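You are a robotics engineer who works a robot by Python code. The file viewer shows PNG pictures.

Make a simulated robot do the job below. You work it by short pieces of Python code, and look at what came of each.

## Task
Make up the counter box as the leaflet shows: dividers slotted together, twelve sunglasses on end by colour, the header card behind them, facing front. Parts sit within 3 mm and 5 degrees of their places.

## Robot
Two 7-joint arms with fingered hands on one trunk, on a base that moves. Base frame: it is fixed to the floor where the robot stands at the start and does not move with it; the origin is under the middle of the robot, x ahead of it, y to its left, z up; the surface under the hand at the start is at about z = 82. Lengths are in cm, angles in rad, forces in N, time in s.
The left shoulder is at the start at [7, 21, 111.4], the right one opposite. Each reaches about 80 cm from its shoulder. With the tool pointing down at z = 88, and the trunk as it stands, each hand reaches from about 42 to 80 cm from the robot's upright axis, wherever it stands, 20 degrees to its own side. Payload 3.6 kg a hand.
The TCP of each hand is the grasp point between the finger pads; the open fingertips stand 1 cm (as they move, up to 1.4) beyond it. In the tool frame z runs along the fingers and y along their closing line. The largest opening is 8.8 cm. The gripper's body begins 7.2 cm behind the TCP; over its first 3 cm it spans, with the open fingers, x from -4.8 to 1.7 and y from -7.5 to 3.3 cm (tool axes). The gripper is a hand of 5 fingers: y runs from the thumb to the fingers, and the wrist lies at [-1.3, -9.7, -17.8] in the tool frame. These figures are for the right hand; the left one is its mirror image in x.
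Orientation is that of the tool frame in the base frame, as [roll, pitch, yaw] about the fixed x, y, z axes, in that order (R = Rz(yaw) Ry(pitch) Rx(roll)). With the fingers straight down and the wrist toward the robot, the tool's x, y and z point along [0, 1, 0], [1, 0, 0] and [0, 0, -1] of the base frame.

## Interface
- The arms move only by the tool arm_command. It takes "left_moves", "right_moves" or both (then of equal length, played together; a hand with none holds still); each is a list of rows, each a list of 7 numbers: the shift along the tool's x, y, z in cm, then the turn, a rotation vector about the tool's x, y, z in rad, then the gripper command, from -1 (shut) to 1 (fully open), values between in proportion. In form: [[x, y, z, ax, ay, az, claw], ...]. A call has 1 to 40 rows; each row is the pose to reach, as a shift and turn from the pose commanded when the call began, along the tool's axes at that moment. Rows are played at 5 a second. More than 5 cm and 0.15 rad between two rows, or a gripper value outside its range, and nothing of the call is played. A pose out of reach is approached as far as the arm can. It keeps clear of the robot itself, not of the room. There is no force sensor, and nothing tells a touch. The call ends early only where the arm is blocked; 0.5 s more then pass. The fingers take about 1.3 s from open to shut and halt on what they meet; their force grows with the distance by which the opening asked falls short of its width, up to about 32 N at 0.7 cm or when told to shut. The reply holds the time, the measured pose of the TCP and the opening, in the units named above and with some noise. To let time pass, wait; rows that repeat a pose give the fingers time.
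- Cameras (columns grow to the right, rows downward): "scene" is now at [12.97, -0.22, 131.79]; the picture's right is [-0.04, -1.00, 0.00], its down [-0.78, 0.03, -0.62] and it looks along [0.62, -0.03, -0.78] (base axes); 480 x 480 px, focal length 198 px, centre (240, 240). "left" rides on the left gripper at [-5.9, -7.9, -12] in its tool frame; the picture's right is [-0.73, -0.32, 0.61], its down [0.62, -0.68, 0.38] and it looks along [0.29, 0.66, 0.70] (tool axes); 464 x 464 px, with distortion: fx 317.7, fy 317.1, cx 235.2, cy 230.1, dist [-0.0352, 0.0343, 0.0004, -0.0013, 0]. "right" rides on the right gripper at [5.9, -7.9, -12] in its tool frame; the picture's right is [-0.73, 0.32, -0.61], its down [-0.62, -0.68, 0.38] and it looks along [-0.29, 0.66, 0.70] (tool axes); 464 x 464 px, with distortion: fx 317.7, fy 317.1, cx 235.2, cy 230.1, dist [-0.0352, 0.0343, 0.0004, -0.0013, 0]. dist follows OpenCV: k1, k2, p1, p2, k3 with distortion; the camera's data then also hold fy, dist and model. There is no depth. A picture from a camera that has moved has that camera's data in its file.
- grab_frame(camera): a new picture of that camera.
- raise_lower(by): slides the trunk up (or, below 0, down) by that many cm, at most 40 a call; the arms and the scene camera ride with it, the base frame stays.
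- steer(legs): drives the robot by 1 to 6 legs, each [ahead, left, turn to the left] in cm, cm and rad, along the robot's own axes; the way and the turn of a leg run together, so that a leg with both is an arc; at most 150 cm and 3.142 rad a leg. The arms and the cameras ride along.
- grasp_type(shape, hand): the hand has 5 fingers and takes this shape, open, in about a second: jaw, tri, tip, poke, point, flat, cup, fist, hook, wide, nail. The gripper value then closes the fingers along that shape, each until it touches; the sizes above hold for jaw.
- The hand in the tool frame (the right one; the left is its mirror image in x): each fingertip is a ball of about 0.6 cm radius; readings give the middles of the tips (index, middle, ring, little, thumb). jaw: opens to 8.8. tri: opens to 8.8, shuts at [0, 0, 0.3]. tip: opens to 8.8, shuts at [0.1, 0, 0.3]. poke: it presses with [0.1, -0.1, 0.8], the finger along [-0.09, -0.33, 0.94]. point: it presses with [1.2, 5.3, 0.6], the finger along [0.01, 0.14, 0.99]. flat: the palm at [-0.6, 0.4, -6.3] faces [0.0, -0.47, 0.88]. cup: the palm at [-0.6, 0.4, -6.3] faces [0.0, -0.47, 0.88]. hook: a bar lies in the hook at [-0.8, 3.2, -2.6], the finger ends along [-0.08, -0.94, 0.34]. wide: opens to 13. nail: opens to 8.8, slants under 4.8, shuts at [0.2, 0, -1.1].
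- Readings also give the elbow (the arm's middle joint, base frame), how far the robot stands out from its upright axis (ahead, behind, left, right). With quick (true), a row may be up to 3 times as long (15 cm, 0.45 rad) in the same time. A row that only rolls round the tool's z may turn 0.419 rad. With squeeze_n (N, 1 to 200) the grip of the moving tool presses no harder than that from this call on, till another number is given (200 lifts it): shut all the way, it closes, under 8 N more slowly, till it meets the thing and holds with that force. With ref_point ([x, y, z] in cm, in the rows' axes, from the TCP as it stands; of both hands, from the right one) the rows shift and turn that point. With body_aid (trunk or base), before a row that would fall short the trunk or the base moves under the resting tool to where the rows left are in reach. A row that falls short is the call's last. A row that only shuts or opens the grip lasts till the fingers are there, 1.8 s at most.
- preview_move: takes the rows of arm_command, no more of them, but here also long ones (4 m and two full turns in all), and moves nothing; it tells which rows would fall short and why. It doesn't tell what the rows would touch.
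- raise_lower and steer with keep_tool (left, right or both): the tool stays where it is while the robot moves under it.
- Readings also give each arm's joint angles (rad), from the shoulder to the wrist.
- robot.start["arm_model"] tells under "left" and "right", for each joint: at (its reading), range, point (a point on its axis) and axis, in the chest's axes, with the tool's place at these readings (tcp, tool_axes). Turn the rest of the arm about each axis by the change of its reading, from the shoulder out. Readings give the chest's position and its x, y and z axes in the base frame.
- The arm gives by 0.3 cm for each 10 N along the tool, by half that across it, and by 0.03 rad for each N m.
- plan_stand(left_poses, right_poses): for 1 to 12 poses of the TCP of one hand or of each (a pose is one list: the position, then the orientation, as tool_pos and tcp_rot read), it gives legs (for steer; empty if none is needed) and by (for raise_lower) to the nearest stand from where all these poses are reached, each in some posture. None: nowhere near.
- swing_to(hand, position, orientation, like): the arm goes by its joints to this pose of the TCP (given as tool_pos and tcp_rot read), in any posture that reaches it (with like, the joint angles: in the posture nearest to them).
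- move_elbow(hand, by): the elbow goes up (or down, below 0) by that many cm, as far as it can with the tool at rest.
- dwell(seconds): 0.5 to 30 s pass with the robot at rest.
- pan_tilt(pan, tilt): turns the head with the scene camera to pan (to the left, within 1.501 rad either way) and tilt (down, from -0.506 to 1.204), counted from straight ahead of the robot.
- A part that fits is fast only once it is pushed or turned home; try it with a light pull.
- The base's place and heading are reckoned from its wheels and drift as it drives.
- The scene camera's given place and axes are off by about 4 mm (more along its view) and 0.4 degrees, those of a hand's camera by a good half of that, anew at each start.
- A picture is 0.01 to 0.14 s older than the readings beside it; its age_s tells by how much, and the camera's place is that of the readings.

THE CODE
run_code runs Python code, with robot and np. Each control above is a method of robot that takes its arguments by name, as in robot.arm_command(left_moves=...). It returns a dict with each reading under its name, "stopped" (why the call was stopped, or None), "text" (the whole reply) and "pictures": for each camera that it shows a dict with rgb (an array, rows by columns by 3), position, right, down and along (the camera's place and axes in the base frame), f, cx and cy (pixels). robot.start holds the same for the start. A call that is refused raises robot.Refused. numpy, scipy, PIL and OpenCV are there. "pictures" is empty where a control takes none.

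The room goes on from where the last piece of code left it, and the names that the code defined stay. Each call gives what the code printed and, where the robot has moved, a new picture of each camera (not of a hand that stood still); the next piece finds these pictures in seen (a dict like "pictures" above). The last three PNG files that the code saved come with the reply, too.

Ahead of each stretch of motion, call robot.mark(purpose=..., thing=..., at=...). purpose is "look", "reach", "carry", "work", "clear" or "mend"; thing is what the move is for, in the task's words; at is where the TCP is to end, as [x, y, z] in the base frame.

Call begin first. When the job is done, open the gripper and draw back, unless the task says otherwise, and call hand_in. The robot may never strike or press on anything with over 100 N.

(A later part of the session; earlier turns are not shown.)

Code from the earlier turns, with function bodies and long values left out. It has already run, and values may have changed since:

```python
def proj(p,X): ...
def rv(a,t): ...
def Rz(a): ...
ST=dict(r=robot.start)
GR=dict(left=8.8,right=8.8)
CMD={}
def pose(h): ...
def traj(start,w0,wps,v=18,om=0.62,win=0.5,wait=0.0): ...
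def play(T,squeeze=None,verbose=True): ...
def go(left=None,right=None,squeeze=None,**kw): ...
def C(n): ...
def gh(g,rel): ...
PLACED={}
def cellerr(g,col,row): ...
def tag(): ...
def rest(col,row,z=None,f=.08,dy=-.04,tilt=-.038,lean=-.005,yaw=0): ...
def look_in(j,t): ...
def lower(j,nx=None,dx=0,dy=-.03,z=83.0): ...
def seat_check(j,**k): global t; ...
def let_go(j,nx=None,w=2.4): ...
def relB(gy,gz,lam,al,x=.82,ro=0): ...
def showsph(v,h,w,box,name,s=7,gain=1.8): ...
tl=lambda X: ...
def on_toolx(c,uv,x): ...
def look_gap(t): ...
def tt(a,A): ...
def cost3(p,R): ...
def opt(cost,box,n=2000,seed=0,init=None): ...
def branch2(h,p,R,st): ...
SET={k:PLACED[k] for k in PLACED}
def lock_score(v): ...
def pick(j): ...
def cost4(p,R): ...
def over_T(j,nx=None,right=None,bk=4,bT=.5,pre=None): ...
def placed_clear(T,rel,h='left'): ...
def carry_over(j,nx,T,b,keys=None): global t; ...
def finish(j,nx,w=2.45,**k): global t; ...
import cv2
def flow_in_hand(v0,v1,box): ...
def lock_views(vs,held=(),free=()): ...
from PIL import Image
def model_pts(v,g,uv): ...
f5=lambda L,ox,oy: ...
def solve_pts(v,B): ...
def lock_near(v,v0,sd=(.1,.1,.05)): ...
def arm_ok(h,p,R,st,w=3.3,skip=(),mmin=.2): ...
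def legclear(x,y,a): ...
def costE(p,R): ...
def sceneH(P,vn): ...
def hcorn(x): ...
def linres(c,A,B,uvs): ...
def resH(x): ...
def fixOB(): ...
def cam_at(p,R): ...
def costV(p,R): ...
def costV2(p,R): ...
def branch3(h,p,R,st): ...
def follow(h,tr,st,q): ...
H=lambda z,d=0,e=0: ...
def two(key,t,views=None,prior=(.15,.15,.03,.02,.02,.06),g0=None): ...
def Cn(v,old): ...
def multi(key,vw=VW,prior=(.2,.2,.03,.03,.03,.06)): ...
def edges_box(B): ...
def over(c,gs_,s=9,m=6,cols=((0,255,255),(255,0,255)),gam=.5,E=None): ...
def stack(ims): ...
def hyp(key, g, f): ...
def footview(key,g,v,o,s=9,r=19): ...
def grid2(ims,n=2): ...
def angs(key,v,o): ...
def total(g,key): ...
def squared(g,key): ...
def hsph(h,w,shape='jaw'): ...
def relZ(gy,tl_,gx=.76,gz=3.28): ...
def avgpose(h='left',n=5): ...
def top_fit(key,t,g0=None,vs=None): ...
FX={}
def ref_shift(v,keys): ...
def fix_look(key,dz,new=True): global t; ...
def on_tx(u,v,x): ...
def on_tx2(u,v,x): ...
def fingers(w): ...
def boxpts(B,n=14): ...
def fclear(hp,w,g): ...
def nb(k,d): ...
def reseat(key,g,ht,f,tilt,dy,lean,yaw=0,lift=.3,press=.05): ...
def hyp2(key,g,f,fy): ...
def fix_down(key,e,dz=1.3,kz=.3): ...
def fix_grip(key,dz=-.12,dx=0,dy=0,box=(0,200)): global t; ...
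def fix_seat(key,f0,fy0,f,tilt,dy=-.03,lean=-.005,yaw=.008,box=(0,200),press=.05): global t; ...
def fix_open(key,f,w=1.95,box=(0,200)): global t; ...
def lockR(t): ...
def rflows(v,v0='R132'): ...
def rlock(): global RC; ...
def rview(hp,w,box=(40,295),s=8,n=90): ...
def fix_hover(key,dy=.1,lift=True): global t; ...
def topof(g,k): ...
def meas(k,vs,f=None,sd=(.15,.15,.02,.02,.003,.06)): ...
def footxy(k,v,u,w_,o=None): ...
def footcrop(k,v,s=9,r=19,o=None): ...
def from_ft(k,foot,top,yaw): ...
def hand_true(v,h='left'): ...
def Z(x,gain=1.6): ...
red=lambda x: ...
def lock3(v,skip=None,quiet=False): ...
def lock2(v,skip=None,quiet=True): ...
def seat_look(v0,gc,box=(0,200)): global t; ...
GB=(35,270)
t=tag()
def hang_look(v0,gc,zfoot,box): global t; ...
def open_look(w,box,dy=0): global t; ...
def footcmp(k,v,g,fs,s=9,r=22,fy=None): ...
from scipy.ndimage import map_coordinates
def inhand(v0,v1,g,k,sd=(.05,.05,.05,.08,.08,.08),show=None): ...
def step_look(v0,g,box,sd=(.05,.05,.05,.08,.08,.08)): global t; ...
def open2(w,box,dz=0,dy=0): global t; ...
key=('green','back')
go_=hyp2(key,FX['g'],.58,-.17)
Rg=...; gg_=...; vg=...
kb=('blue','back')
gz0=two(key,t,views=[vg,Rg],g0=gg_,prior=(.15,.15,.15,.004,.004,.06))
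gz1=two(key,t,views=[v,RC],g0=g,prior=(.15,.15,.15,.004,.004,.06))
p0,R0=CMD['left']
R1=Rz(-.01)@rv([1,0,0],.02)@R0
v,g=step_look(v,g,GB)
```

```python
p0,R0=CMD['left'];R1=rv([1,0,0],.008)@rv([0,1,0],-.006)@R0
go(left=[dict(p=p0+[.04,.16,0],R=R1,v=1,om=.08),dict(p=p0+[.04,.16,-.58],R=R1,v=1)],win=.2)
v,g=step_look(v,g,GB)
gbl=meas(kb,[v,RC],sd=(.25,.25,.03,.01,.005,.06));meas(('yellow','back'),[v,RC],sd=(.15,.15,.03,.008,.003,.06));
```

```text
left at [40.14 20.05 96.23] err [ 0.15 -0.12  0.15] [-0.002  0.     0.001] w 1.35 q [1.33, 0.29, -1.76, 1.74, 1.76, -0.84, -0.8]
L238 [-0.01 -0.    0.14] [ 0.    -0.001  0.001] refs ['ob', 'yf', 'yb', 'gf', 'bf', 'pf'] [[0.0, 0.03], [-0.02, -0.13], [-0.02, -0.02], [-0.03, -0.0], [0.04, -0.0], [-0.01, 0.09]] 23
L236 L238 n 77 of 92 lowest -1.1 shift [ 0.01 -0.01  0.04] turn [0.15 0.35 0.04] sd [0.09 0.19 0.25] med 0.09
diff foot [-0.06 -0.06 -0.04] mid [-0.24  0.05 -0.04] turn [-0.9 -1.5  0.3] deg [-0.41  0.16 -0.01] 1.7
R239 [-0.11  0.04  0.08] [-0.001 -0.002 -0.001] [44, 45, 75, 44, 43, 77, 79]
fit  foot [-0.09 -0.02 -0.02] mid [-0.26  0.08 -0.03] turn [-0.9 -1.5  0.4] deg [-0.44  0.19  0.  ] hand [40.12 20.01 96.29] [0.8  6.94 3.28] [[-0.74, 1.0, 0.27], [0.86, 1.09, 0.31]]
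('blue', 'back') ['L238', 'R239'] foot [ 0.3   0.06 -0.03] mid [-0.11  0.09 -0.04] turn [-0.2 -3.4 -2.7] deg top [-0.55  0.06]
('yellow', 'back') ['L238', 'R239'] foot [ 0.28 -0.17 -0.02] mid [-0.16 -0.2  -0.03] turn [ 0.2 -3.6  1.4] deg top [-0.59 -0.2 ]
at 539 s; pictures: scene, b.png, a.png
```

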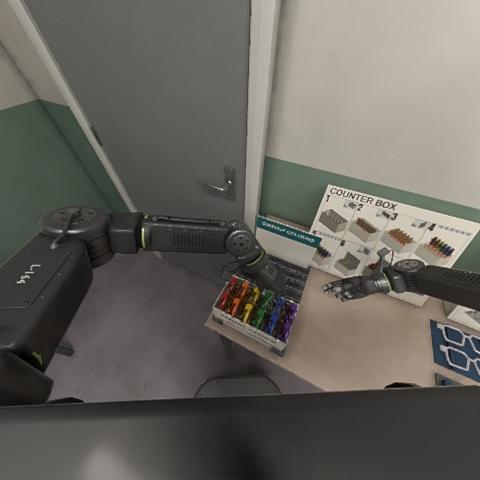

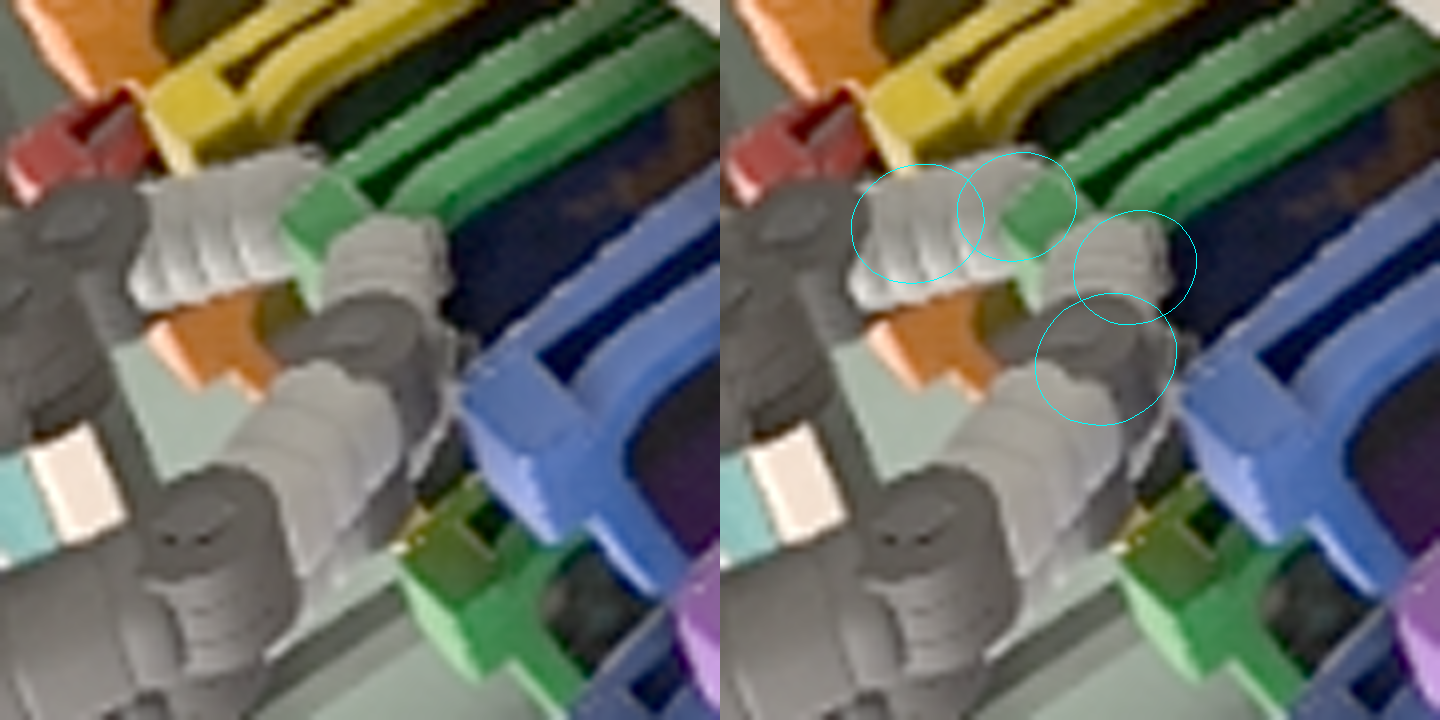

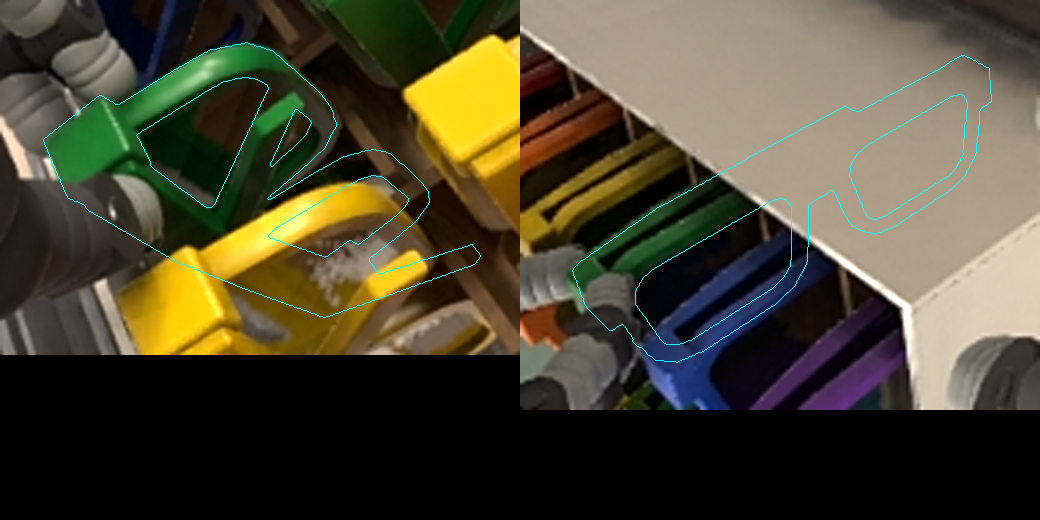

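```python
open2(1.6,GB,-.02,-.2)
```

```text
left at [39.94 19.97 95.9 ] err [-0.05 -0.   -0.16] [-0.004  0.001  0.002] w 1.5 q [1.32, 0.29, -1.76, 1.74, 1.75, -0.84, -0.8]
L240 [-0.01  0.02  0.07] [ 0.001 -0.002  0.001] refs ['ob', 'yf', 'yb', 'gf', 'bf', 'pf'] [[-0.01, 0.06], [-0.02, -0.13], [-0.0, -0.03], [-0.11, -0.01], [0.06, -0.02], [-0.0, 0.07]] 20
L238 L240 n 62 of 84 lowest 1.0 shift [ 0.05 -0.14  0.16] turn [ 0.96  0.21 -0.37] sd [0.15 0.25 0.34] med 0.17
diff foot [-0.12 -0.07 -0.13] mid [-0.26 -0.08 -0.13] turn [ 0.1 -1.2 -0.1] deg [-0.4  -0.09 -0.11] 1.2
R241 [-0.11  0.07  0.08] [-0.002 -0.001 -0.001] [49, 49, 81, 49, 49, 78, 80]
fit  foot [-0.18  0.03 -0.03] mid [-0.32  0.02 -0.03] turn [ 0.1 -1.2  0.2] deg [-0.46  0.01 -0.01] 1.2
('yellow', 'back') ['L240', 'R241'] foot [ 0.3  -0.16 -0.02] mid [-0.14 -0.19 -0.03] turn [ 0.2 -3.6  0.7] deg top [-0.58 -0.21]
('blue', 'back') ['L240', 'R241'] foot [ 0.34 -0.17 -0.03] mid [-0.07 -0.14 -0.05] turn [-0.1 -3.4 -4.8] deg top [-0.53 -0.2 ]
at 540 s; pictures: scene, b.png, a.png
```

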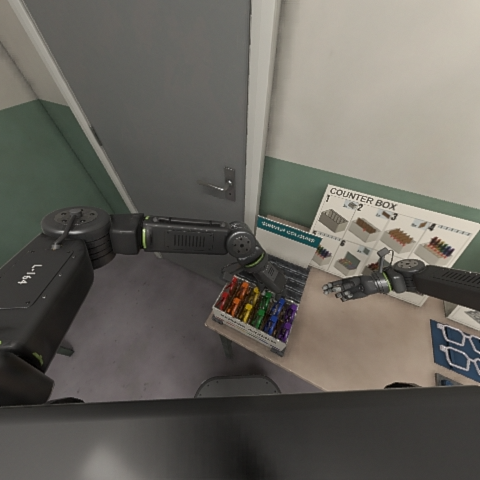

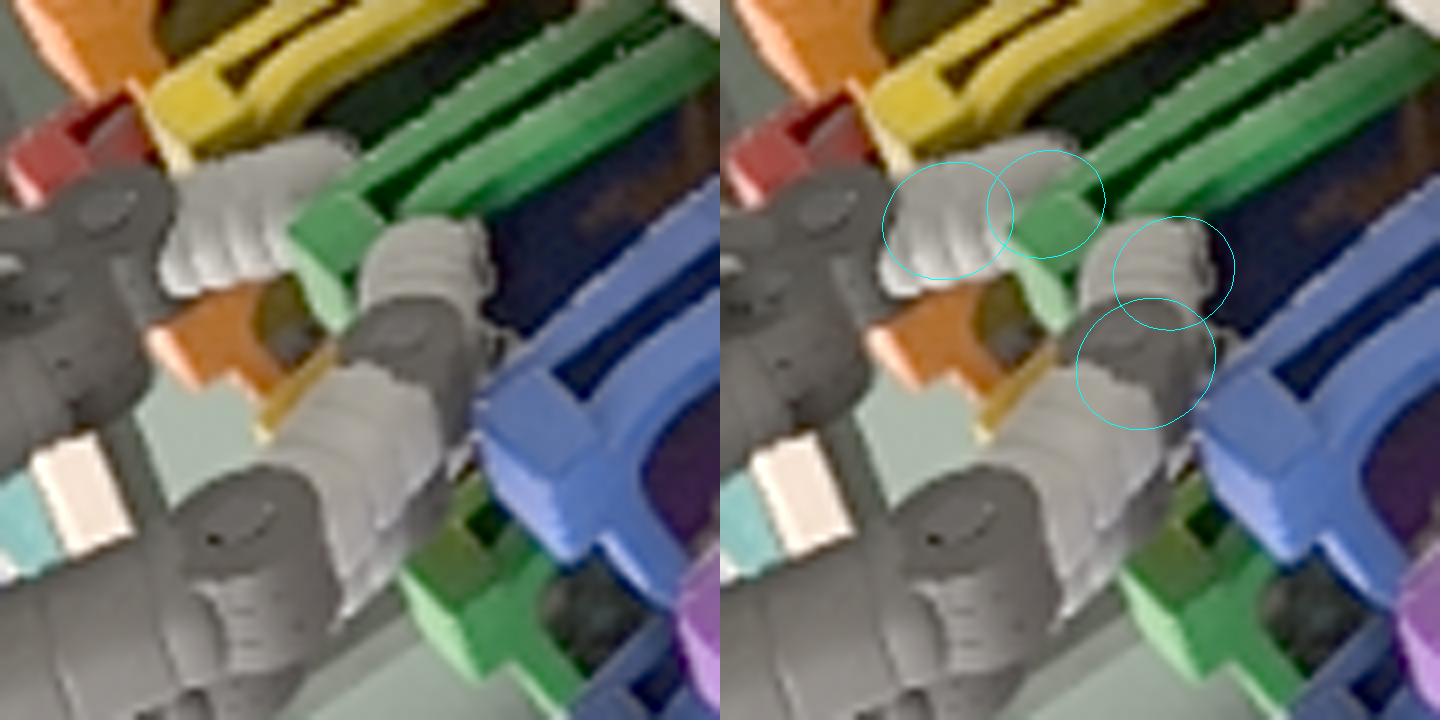

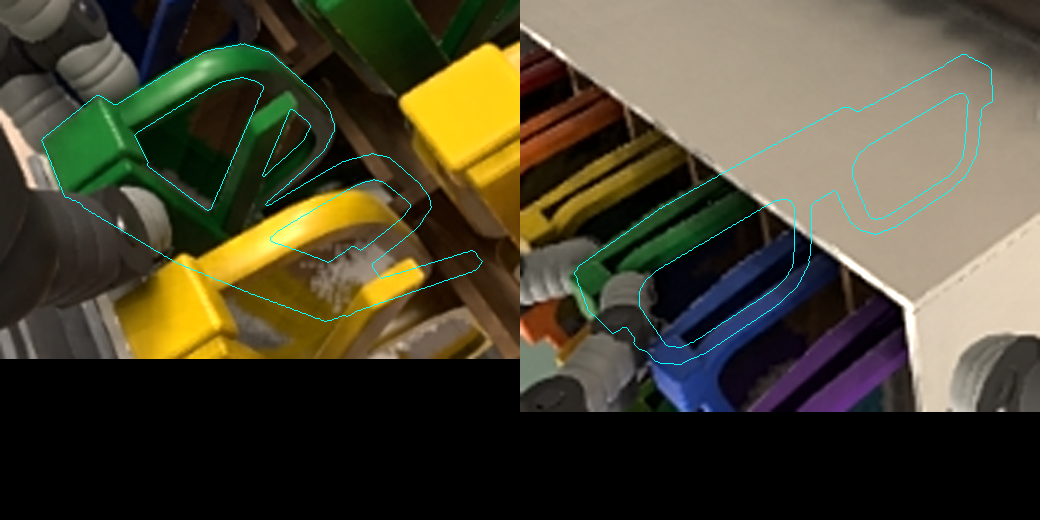

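```python
SET[key]=PLACED[key]=hyp2(key,SET[key],.05,-.02)
key=('blue','back');relY=relZ(6.88,-.04,.82,3.33)
e=fix_hover(key,dy=.1);v='L'+t;rlock()
for k in[('yellow','back'),('green','back'),('blue','back'),('purple','back')]: meas(k,[v,RC],sd=(.15,.15,.03,.008,.003,.06))
k=('green','back');gg=top_fit(k,None,vs=[v]);print(cellerr(gg,*k),topof(gg,k))
Image.fromarray(footcmp(k,v,gg,(-.15,0,.15,.3),fy=-.03)).save('b.png')
```

```text
clear 0.57
left at [39.99 16.28 97.54] err [ 0.05 -0.11  0.01] [0.001 0.002 0.003] w 2.11 q [1.34, 0.23, -1.76, 1.8, 1.63, -0.77, -0.64]
L242 [ 0.1  -0.07 -0.  ] [ 0. -0.  0.] refs ['yb', 'gf', 'gb', 'bf', 'pf'] [[0.03, 0.03], [-0.08, -0.03], [-0.12, 0.02], [0.02, -0.04], [0.01, 0.02]] 11
('blue', 'back') foot [ 0.39 -0.02 -0.06] mid [-0.03  0.05 -0.07] turn [-0.5 -3.5 -2. ] deg
to go [-0.01  0.09 -0.02] true-cmd [ 0.21 -0.12  0.02] turn [-0.001 -0.005 -0.002]
R243 [-0.11  0.08  0.09] [-0.002 -0.002 -0.001] [48, 48, 81, 48, 48, 83, 83]
('yellow', 'back') ['L242', 'R243'] foot [ 0.29 -0.12 -0.01] mid [-0.14 -0.15 -0.02] turn [ 0.2 -3.6  2. ] deg top [-0.55 -0.15]
('green', 'back') ['L242', 'R243'] foot [-0.07  0.01 -0.05] mid [-0.33  0.02 -0.05] turn [-0.1 -2.2  1.2] deg top [-0.59  0.05]
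('blue', 'back') ['L242', 'R243'] foot [ 0.37 -0.04 -0.04] mid [-0.04  0.04 -0.05] turn [-0.6 -3.4 -3.5] deg top [-0.49  0.06]
('purple', 'back') ['L242', 'R243'] foot [ 0.11 -0.13 -0.03] mid [-0.22 -0.15 -0.04] turn [ 0.2 -2.7 -1.4] deg top [-0.57 -0.2 ]
foot [-0.07 -0.07 -0.06] mid [-0.33 -0.02 -0.06] turn [-0.4 -2.2  0.8] deg [-0.59  0.04 -0.02]
at 542 s; pictures: scene, left, a.png, b.png
```

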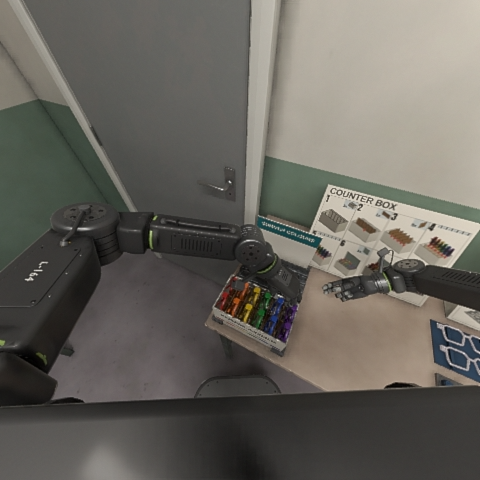

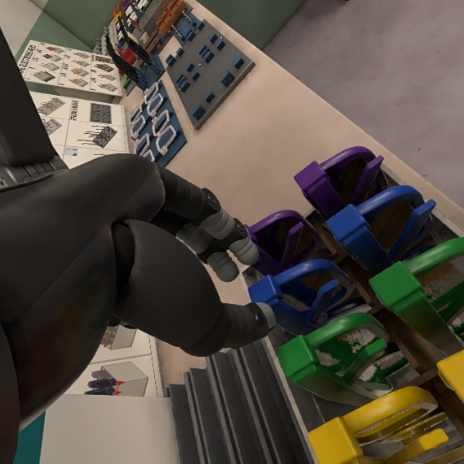

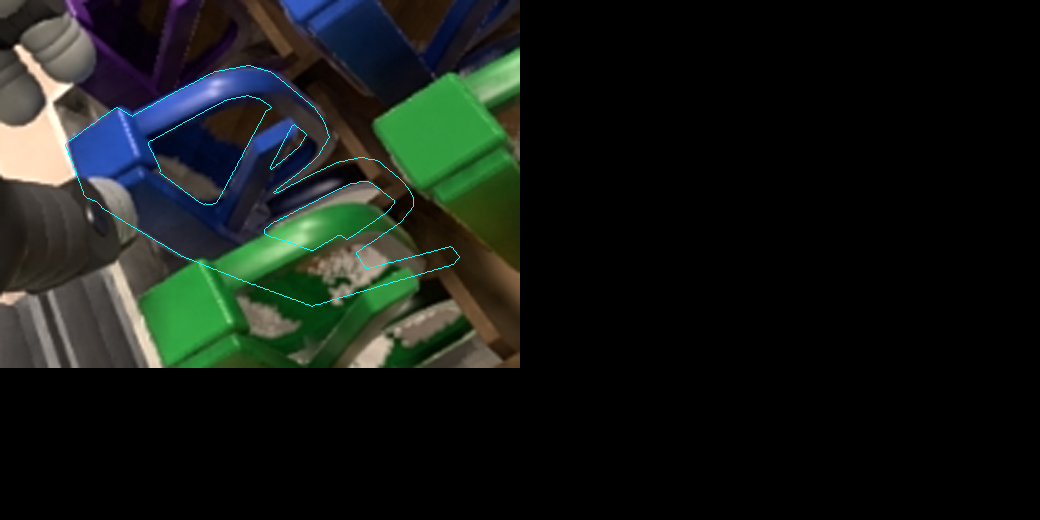

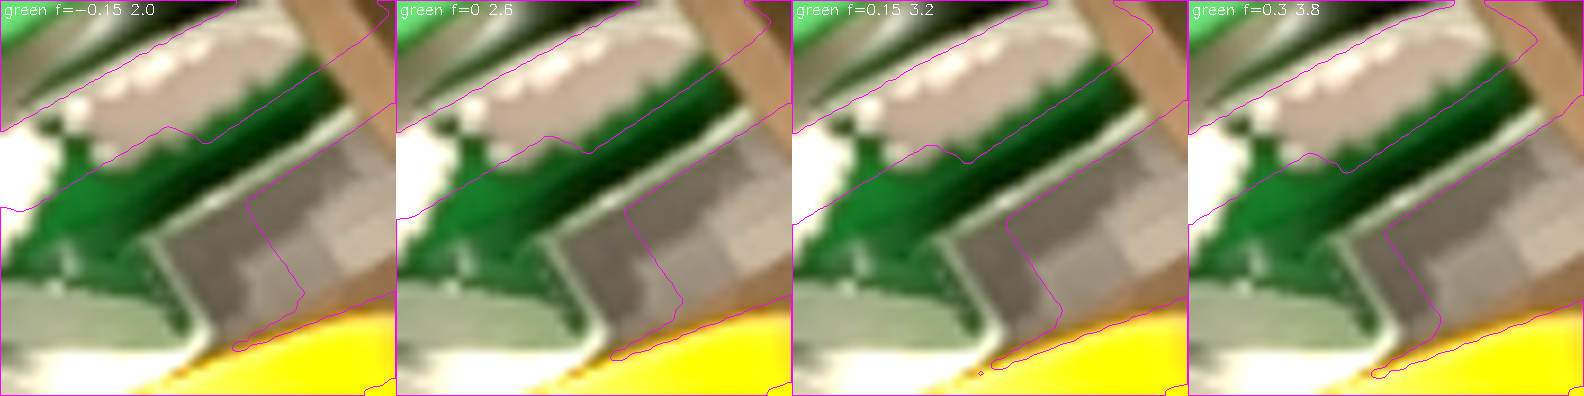

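```python
def bg_shift(a,b,box=(0,200,90,262)):
    A=C(a)['rgb'].astype(np.float32);B=C(b)['rgb'].astype(np.float32);x0,y0,x1,y1=box
    g=lambda I:cv2.cvtColor(I,cv2.COLOR_RGB2GRAY)[y0:y1,x0:x1];W=np.eye(2,3,dtype=np.float32)
    cc,W=cv2.findTransformECC(g(A),g(B),W,cv2.MOTION_TRANSLATION,(3,100,1e-6),None,3);return W[:,2].round(2)
k=('green','back');g0=hyp2(k,top_fit(k,None,g0=go_,vs=['R227']),.6,-.15)
for r in['R229','R231','R233','R235','R237','R239','R241','R243']:
    # same camera pose for both, so only the picture counts
    print(bg_shift('R227',r),end=' ');g_=inhand('R227',r,g0,k,(.3,.3,.3,.01,.1,.01))
ims=[]
for r in('R227','R239','R241','R243'):
    x=C(r)['rgb'][235:325,55:165].astype(float);ims.append(cv2.resize(np.clip((x/255)**.55*330,0,255).astype(np.uint8),None,fx=7,fy=7,interpolation=cv2.INTER_CUBIC))
Image.fromarray(grid2(ims,2)).save('a.png')
ims=[]
for r in('L226','L238','L240','L224'):
    x=C(r)['rgb'][235:335,225:365].astype(float);ims.append(cv2.resize(np.clip((x/255)**.55*330,0,255).astype(np.uint8),None,fx=6,fy=6,interpolation=cv2.INTER_CUBIC))
Image.fromarray(grid2(ims,2)).save('b.png')
```

```text
[-0.11 -0.16] R227 R229 n 31 of 35 lowest 2.4 shift [-0.39  0.55 -0.24] turn [ 0.11 -0.09  1.15] sd [0.56 0.74 0.47] med 0.1
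[-0.02  0.08] R227 R231 n 31 of 35 lowest 2.4 shift [-0.3   0.59 -0.31] turn [0.1  1.75 1.23] sd [0.56 0.76 0.48] med 0.19
[ 0.03 -0.04] R227 R233 n 32 of 35 lowest 2.3 shift [-0.07  0.53  0.  ] turn [0.14 3.45 0.61] sd [0.56 0.71 0.47] med 0.11
[-0.11 -0.15] R227 R235 n 32 of 35 lowest 2.3 shift [-0.07  0.36 -0.06] turn [0.06 2.61 0.55] sd [0.56 0.7  0.47] med 0.1
[0.02 0.11] R227 R237 n 32 of 35 lowest 2.3 shift [0.16 0.24 0.07] turn [-0.    3.69  0.3 ] sd [0.56 0.73 0.47] med 0.12
[ 0.01 -0.06] R227 R239 n 32 of 35 lowest 2.3 shift [0.1  0.44 0.08] turn [0.1  2.97 0.33] sd [0.56 0.71 0.47] med 0.1
[-0.    0.03] R227 R241 n 34 of 35 lowest 2.3 shift [ 0.1   0.24 -0.01] turn [-0.08  2.06  0.32] sd [0.55 0.66 0.42] med 0.14
[-0.01  0.1 ] R227 R243 n 33 of 35 lowest 2.3 shift [-0.01  0.12  0.03] turn [ 0.03 -0.69  0.27] sd [0.54 0.68 0.42] med 0.16
at 542 s; pictures: a.png, b.png
```

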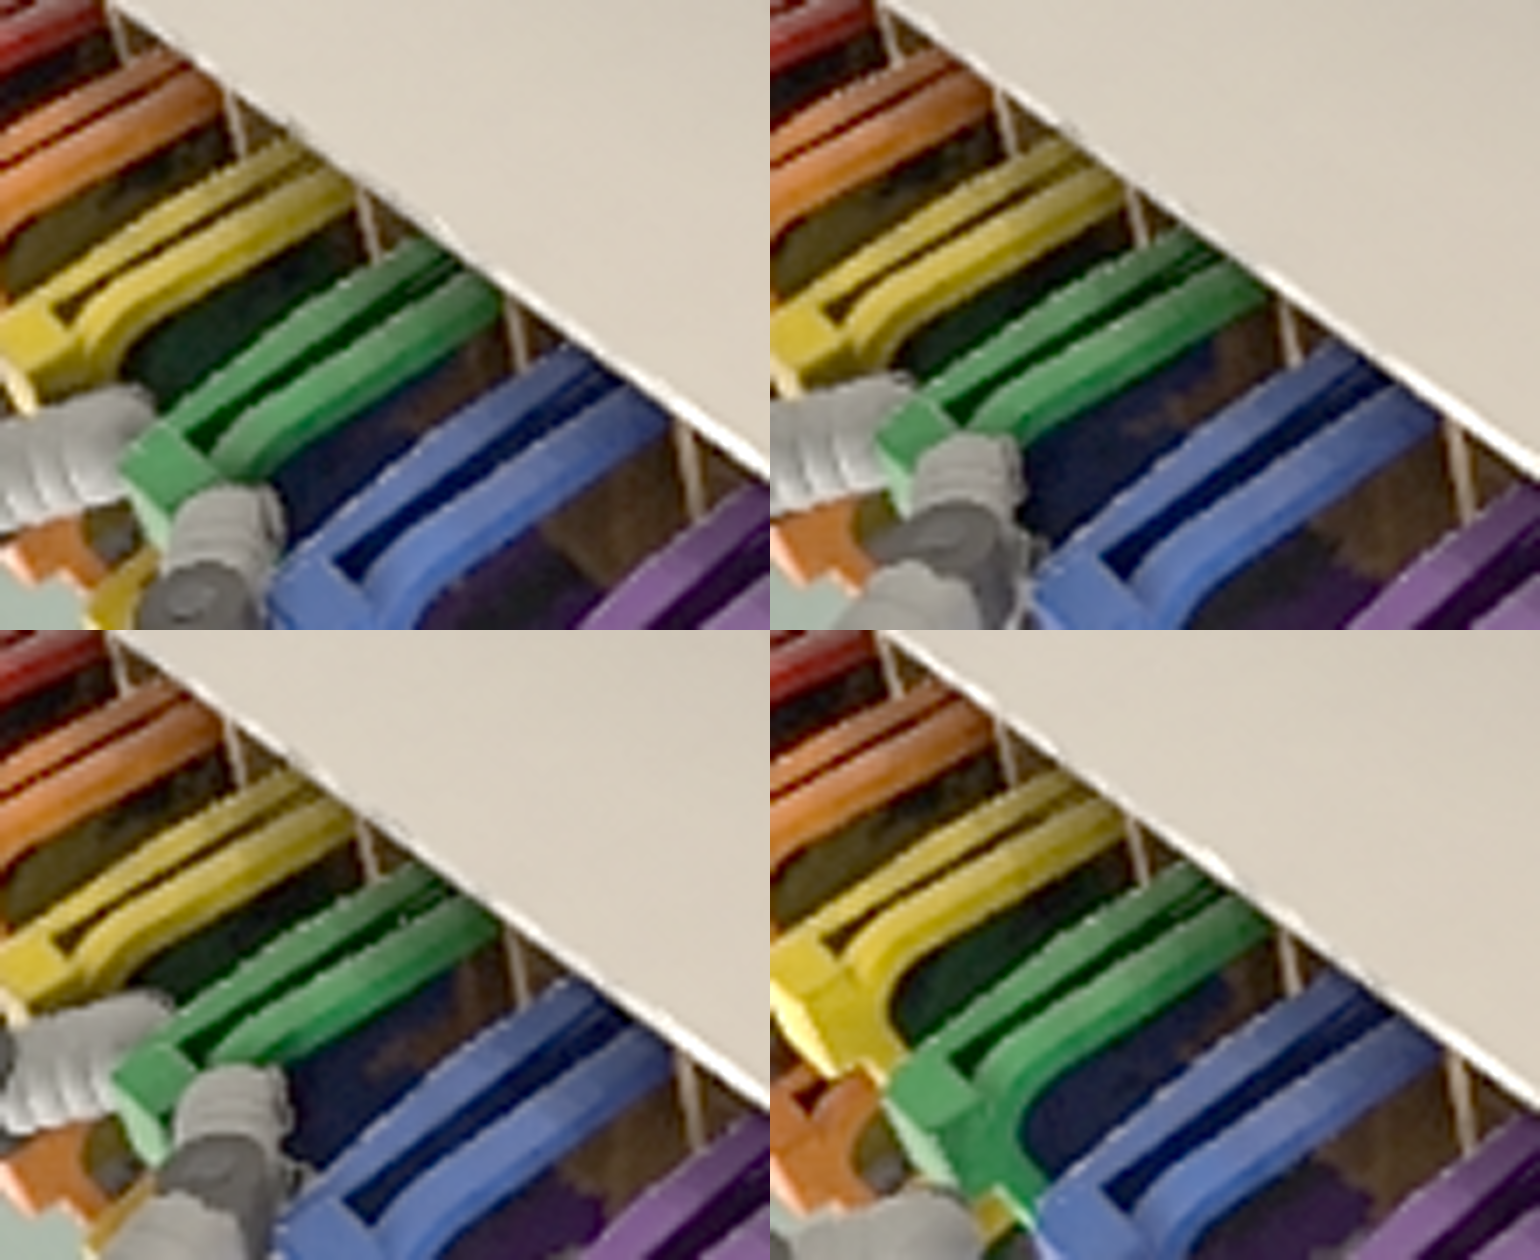

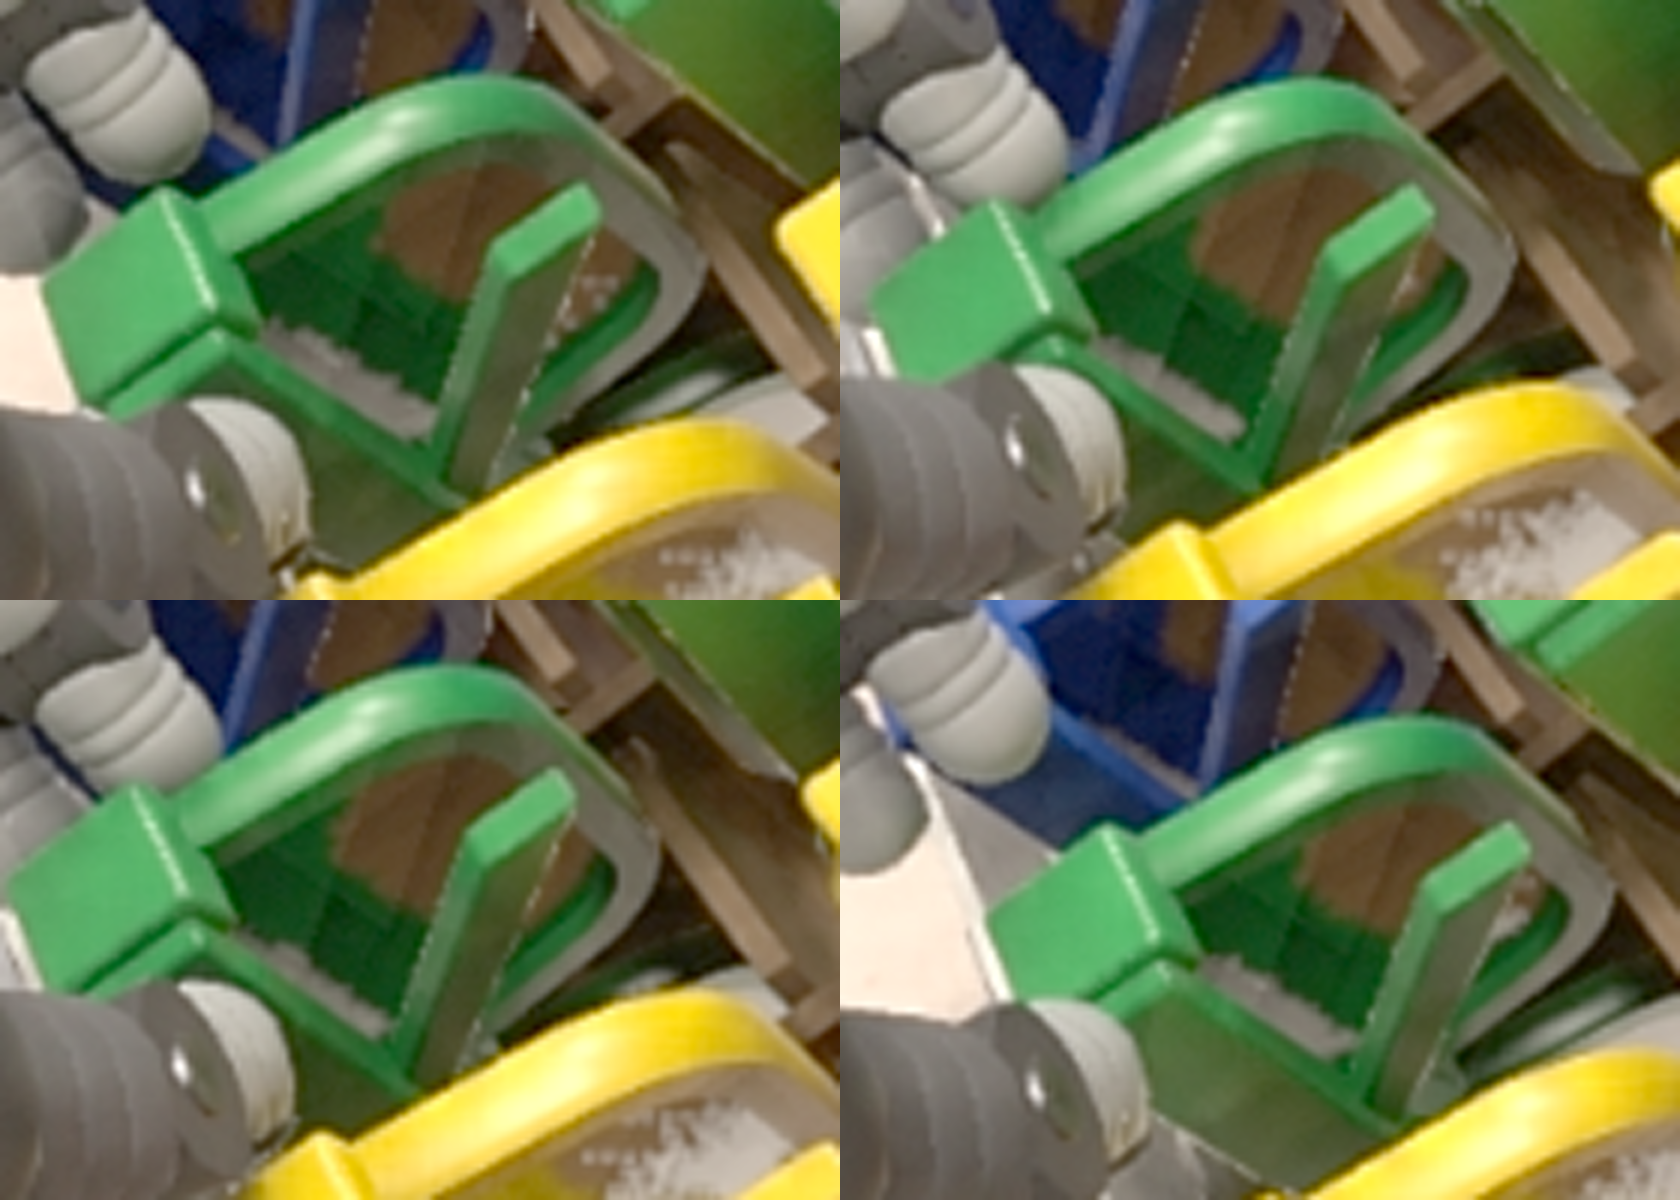

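```python
def foot_edge(k,v,g,show=False):
    """foot X,Y from the outline of the foot block against the floor (luminance/chroma step), top held"""
    c=C(v);I=c['rgb'].astype(np.float32);best=None
    # points on the outline: block front face bottom edge, rim back edge next to it
    A=np.array([[x,-6.94,2.7] for x in np.linspace(.75,1.25,6)]);fs=np.arange(-.3,.9,.01);prof=[]
    for f in fs:
        gg=hyp(k,g,f);u=proj(c,A@gg[1].T+gg[0]);prof.append([map_coordinates(I[...,j],[u[:,1],u[:,0]],order=3).mean() for j in range(3)])
    return fs,np.array(prof)
rows=[]
for k,v_,fy in[(('green','back'),'L200',-.1),(('green','back'),'L242',-.05),(('blue','back'),'L212',0),(('blue','back'),'L222',0),(('yellow','back'),'L185',-.18),(('yellow','back'),'L224',-.18),(('orange','back'),'L183',-.1),(('orange','back'),'L160',-.1)]:
    g=hyp2(k,top_fit(k,None,g0=hyp2(k,SET[k],.4,fy),vs=[v_]),.4,fy);g=hyp2(k,top_fit(k,None,g0=g,vs=[v_]),.4,fy);fs,pr=foot_edge(k,v_,g);L=pr.mean(1)
    i=np.argmax(np.where((fs>.1),L,0)[:-10]);base=L[max(0,i-25):i].min();j=i
    while L[j]>(L[i]+base)/2: j-=1
    tp=topof(g,k);print(k,v_,'peak',fs[i].round(2),'half',fs[j].round(2),'top',tp[:2],'pitch',np.degrees((fs[j]-tp[0])/13.9).round(2),np.degrees((fs[i]-tp[0])/13.9).round(2),cellerr(g,*k)[-24:])
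    s=np.clip((pr/255)**.6*400,0,255).astype(np.uint8);im=cv2.resize(s[None],(960,50),interpolation=cv2.INTER_NEAREST).copy();cv2.line(im,(j*8,0),(j*8,15),(255,0,255),1);cv2.putText(im,k[0]+v_,(3,14),0,.5,(255,255,255),1);rows.append(im)
Image.fromarray(np.vstack(rows)).save('a.png')
```

```text
('green', 'back') L200 peak 0.65 half 0.58 top [-0.67 -0.03] pitch 5.15 5.44 urn [-0.3 -4.4 -0.5] deg
('green', 'back') L242 peak 0.66 half 0.59 top [-0.63  0.06] pitch 5.03 5.32 urn [-0.4 -4.3  1.9] deg
('blue', 'back') L212 peak 0.79 half 0.65 top [-0.54  0.04] pitch 4.91 5.48 urn [-0.1 -3.9  0.8] deg
('blue', 'back') L222 peak 0.33 half 0.27 top [-0.51  0.05] pitch 3.22 3.46 urn [-0.2 -3.7 -0.8] deg
('yellow', 'back') L185 peak 0.79 half 0.65 top [-0.6  -0.17] pitch 5.15 5.73 urn [ 0.1 -4.2  2.6] deg
('yellow', 'back') L224 peak 0.79 half 0.63 top [-0.59 -0.16] pitch 5.03 5.69 urn [ 0.  -4.2  3.1] deg
('orange', 'back') L183 peak 0.79 half 0.7 top [-0.68 -0.11] pitch 5.69 6.06 urn [ 0.1 -4.5  2.3] deg
('orange', 'back') L160 peak 0.53 half 0.47 top [-0.62 -0.01] pitch 4.49 4.74 urn [-0.3 -4.2  0.9] deg
at 542 s; pictures: a.png
```

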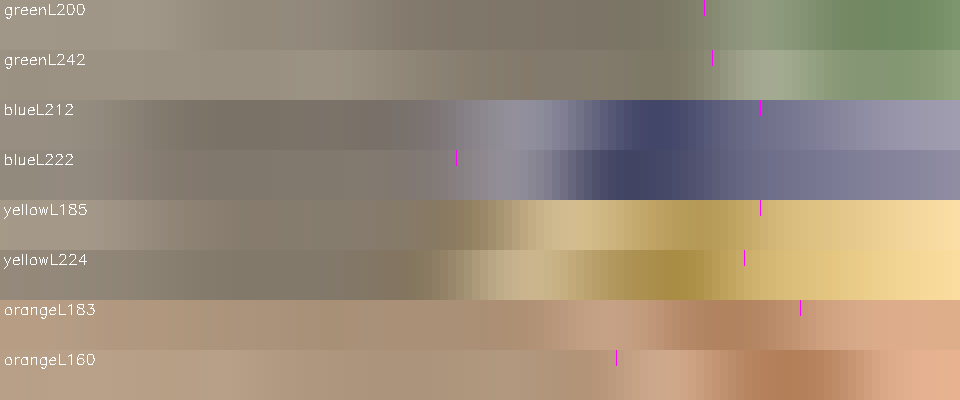

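```python
kb=('blue','back');kg=('green','back');ky=('yellow','back')
SET[kg]=PLACED[kg]=hyp2(kg,top_fit(kg,None,g0=hyp2(kg,SET[kg],.58,-.05),vs=['L242','R243']),.58,-.03);SET[kg]=PLACED[kg]=(SET[kg][0]-[.02,0,0],SET[kg][1])
gb2=top_fit(kb,None,vs=['L242']);gb2=(gb2[0]-[.05,0,0],gb2[1]);gb0=SET[kb];print(cellerr(gb0,*kb),topof(gb0,kb),cellerr(gb2,*kb),topof(gb2,kb),cellerr(SET[kg],*kg),topof(SET[kg],kg))
for v_,w_ in[('L226',2.05),('L228',1.3),('L234',1.3),('L238',1.3),('L240',1.6)]:
    h=hand_true(v_);print(v_,h[0].round(2),np.degrees([h[1][0,2],h[1][2,1]]).round(1),fclear(h,w_,gb0)[0],fclear(h,w_,SET[ky])[1])
SET[kb]=PLACED[kb]=gb2
for gy in(6.9,7.):
 for tl in(-.04,-.07):
  for pit in(0,.045):
   for gz in(3.33,):
    h=gh(squared(SET[kg],kg),relZ(gy,tl,.8,gz));h=(h[0],rv([0,1,0],pit)@h[1]);print(gy,tl,pit,h[0].round(2),[(w_,fclear(h,w_,SET[ky])[1],fclear(h,w_,SET[kg]),fclear(h,w_,gb2)[0]) for w_ in(1.8,2.05)])
```

```text
foot [ 0.3  -0.   -0.05] mid [-0.12  0.01 -0.06] turn [-0.1 -3.4 -0.1] deg [-0.54  0.02 -0.01] foot [ 0.34 -0.01 -0.06] mid [-0.08  0.06 -0.07] turn [-0.5 -3.5 -2.1] deg [-0.52  0.08 -0.01] foot [ 0.56 -0.03 -0.05] mid [-0.05 -0.01 -0.08] turn [-0.3 -5.   1.5] deg [-0.64  0.04 -0.01]
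L226 [39.88 19.84 96.39] [5.  2.2] 0.19 0.05
L228 [39.9  19.81 96.36] [5.1 2.5] 0.36 0.33
L234 [40.09 19.79 96.3 ] [-0.5  2.2] 0.24 0.31
L238 [40.12 20.01 96.29] [-0.3  0.8] 0.32 0.18
L240 [40.08 19.91 96.02] [-0.4  0.8] -0.02 -0.01
6.9 -0.04 0 [39.94 19.9  96.25] [(1.8, 0.03, (0.07, 0.12), 0.16), (2.05, -0.06, (0.19, 0.24), 0.09)]
6.9 -0.04 0.045 [39.94 19.9  96.25] [(1.8, 0.03, (0.07, 0.12), 0.15), (2.05, -0.06, (0.19, 0.24), 0.07)]
6.9 -0.07 0 [39.94 19.9  96.25] [(1.8, -0.03, (0.08, 0.1), 0.22), (2.05, -0.11, (0.2, 0.22), 0.15)]
6.9 -0.07 0.045 [39.94 19.9  96.25] [(1.8, -0.03, (0.08, 0.11), 0.2), (2.05, -0.11, (0.2, 0.22), 0.13)]
7.0 -0.04 0 [39.93 19.9  96.35] [(1.8, 0.08, (0.07, 0.14), 0.23), (2.05, -0.02, (0.19, 0.26), 0.17)]
7.0 -0.04 0.045 [39.93 19.9  96.35] [(1.8, 0.08, (0.07, 0.14), 0.22), (2.05, -0.02, (0.19, 0.26), 0.15)]
7.0 -0.07 0 [39.93 19.9  96.35] [(1.8, 0.05, (0.08, 0.12), 0.29), (2.05, -0.05, (0.2, 0.24), 0.23)]
7.0 -0.07 0.045 [39.93 19.9  96.35] [(1.8, 0.05, (0.08, 0.12), 0.28), (2.05, -0.05, (0.2, 0.24), 0.21)]
at 542 s; pictures: none, as the robot has not moved
```

```python
key=kg;relY=relZ(7.0,-.07,.81,3.33);relY=(relY[0],relY[1]);WF=1.75
hp=gh(squared(SET[key],key),relY);R0=CMD['left'][1]
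TL=traj(CMD['left'],GR['left'],[dict(p=hp[0]+[-.15,.1,1.35],R=hp[1],w=WF,v=8),dict(p=hp[0]+[-.15,.1,1.15],R=hp[1],v=4)],win=.3)
print('clear',[min(min(fclear(x[:2],2.,g_)) for g_ in SET.values()) for x in TL])
robot.mark(purpose='mend',thing='green sunglasses',at=hp[0].round(1).tolist())
play({'left':TL});e=fix_look(key,1.15);print(ST['r']['left_fingertips'])
ht=FX['ht']
for dy in(-.05,0,.05):
    h=(ht[0]+e+[0,dy,-1.15],ht[1]);print(dy,[fclear(h,1.75,g_) for g_ in(nb(key,-1),FX['g'],nb(key,1))])
```

```text
clear [0.4, 0.39, 0.45, 0.74, 0.56]
left at [39.98 19.98 97.45] err [ 0.2  -0.03 -0.05] [ 0.006  0.001 -0.004] w 1.9 q [1.33, 0.35, -1.75, 1.84, 1.68, -0.76, -0.78]
L244 [0.12 0.02 0.07] [ 0. -0. -0.] refs ['ob', 'yf', 'yb', 'gf', 'bf', 'pf'] [[-0.0, 0.02], [-0.01, -0.13], [-0.01, 0.0], [-0.08, -0.04], [0.08, -0.02], [-0.01, 0.05]] 7
('green', 'back') foot [ 0.52 -0.03 -0.06] mid [-0.09  0.01 -0.08] turn [-0.4 -5.   2.3] deg
to go [-0.07  0.1   0.03] true-cmd [ 0.18 -0.14 -0.03] turn [-0.006 -0.003  0.002]
[[-0.76, 1.51, 0.32], [0.68, 1.43, 0.31], [2.09, -0.61, -4.64], [2.99, -0.7, -5.16], [0.02, -1.38, 0.25]]
-0.05 [(3.4, 0.06), (0.08, 0.07), (0.31, 3.62)]
0 [(3.35, 0.02), (0.03, 0.11), (0.35, 3.67)]
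0.05 [(3.3, -0.03), (-0.02, 0.16), (0.38, 3.72)]
at 544 s; pictures: scene, left, a.png
```

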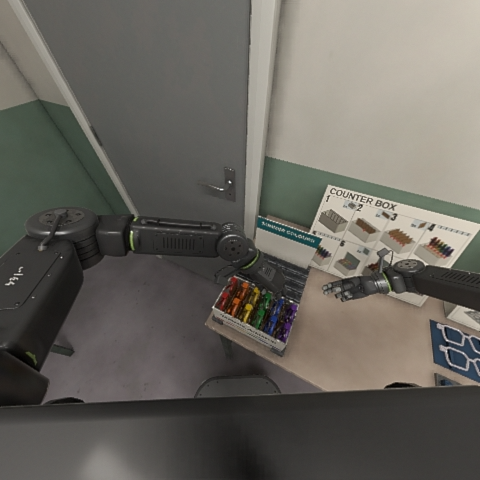

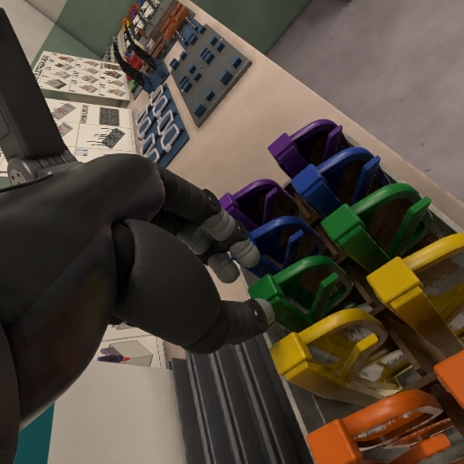

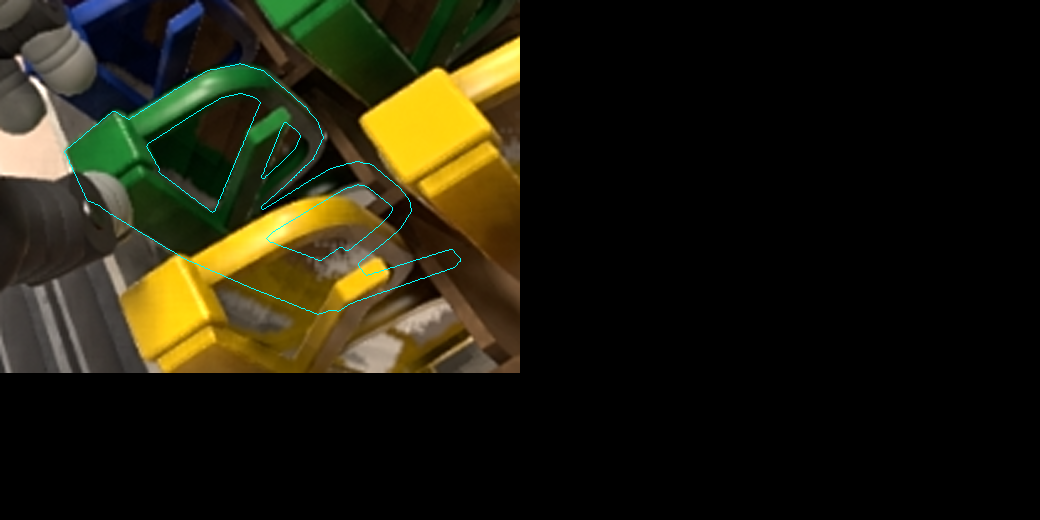

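```python
e=fix_down(key,np.array([-.06,.06,0.]),1.2,kz=0)
Image.fromarray(rview(pose('left'),1.75,GB)).save('b.png')
for k in[ky,kb]: meas(k,['L'+t,RC],sd=(.15,.15,.03,.008,.003,.06))
print([fclear(FX['ht'],1.75,g_) for g_ in(nb(key,-1),FX['g'],nb(key,1))])
```

```text
left at [39.85 19.95 96.21] err [ 0.12 -0.1  -0.09] [ 0.006  0.001 -0.004] w 1.9 q [1.3, 0.35, -1.76, 1.82, 1.67, -0.74, -0.79]
L245 [ 0.08 -0.01  0.06] [-0.    -0.001  0.001] refs ['ob', 'yf', 'yb', 'gf', 'bf', 'pf'] [[0.01, 0.05], [0.0, -0.12], [-0.02, -0.01], [-0.09, -0.03], [0.05, -0.02], [-0.01, 0.08]] 4
('green', 'back') foot [ 0.51 -0.03 -0.05] mid [-0.1  -0.01 -0.08] turn [-0.2 -5.   2.1] deg
to go [-0.   -0.01  0.05] true-cmd [ 0.15 -0.13 -0.  ] turn [-0.008  0.     0.004]
[0.82 6.95 3.33] [(3.47, -0.02), (0.1, 0.19), (0.23, 3.69)] [[-0.76, 1.51, 0.32], [0.68, 1.43, 0.31], [2.09, -0.61, -4.64], [2.99, -0.7, -5.16], [0.02, -1.38, 0.25]]
R246 [-0.11  0.01  0.08] [-0.001 -0.003  0.   ] [40, 40, 40, 41, 40, 60, 40]
('yellow', 'back') ['L245', 'R246'] foot [ 0.27 -0.15 -0.01] mid [-0.17 -0.19 -0.02] turn [ 0.2 -3.6  1.4] deg top [-0.59 -0.19]
('blue', 'back') ['L245', 'R246'] foot [ 0.35 -0.04 -0.04] mid [-0.07  0.05 -0.05] turn [-0.6 -3.5 -3.6] deg top [-0.52  0.07]
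[(3.4, 0.02), (0.02, 0.11), (0.28, 3.62)]
at 545 s; pictures: scene, left, a.png, b.png
```

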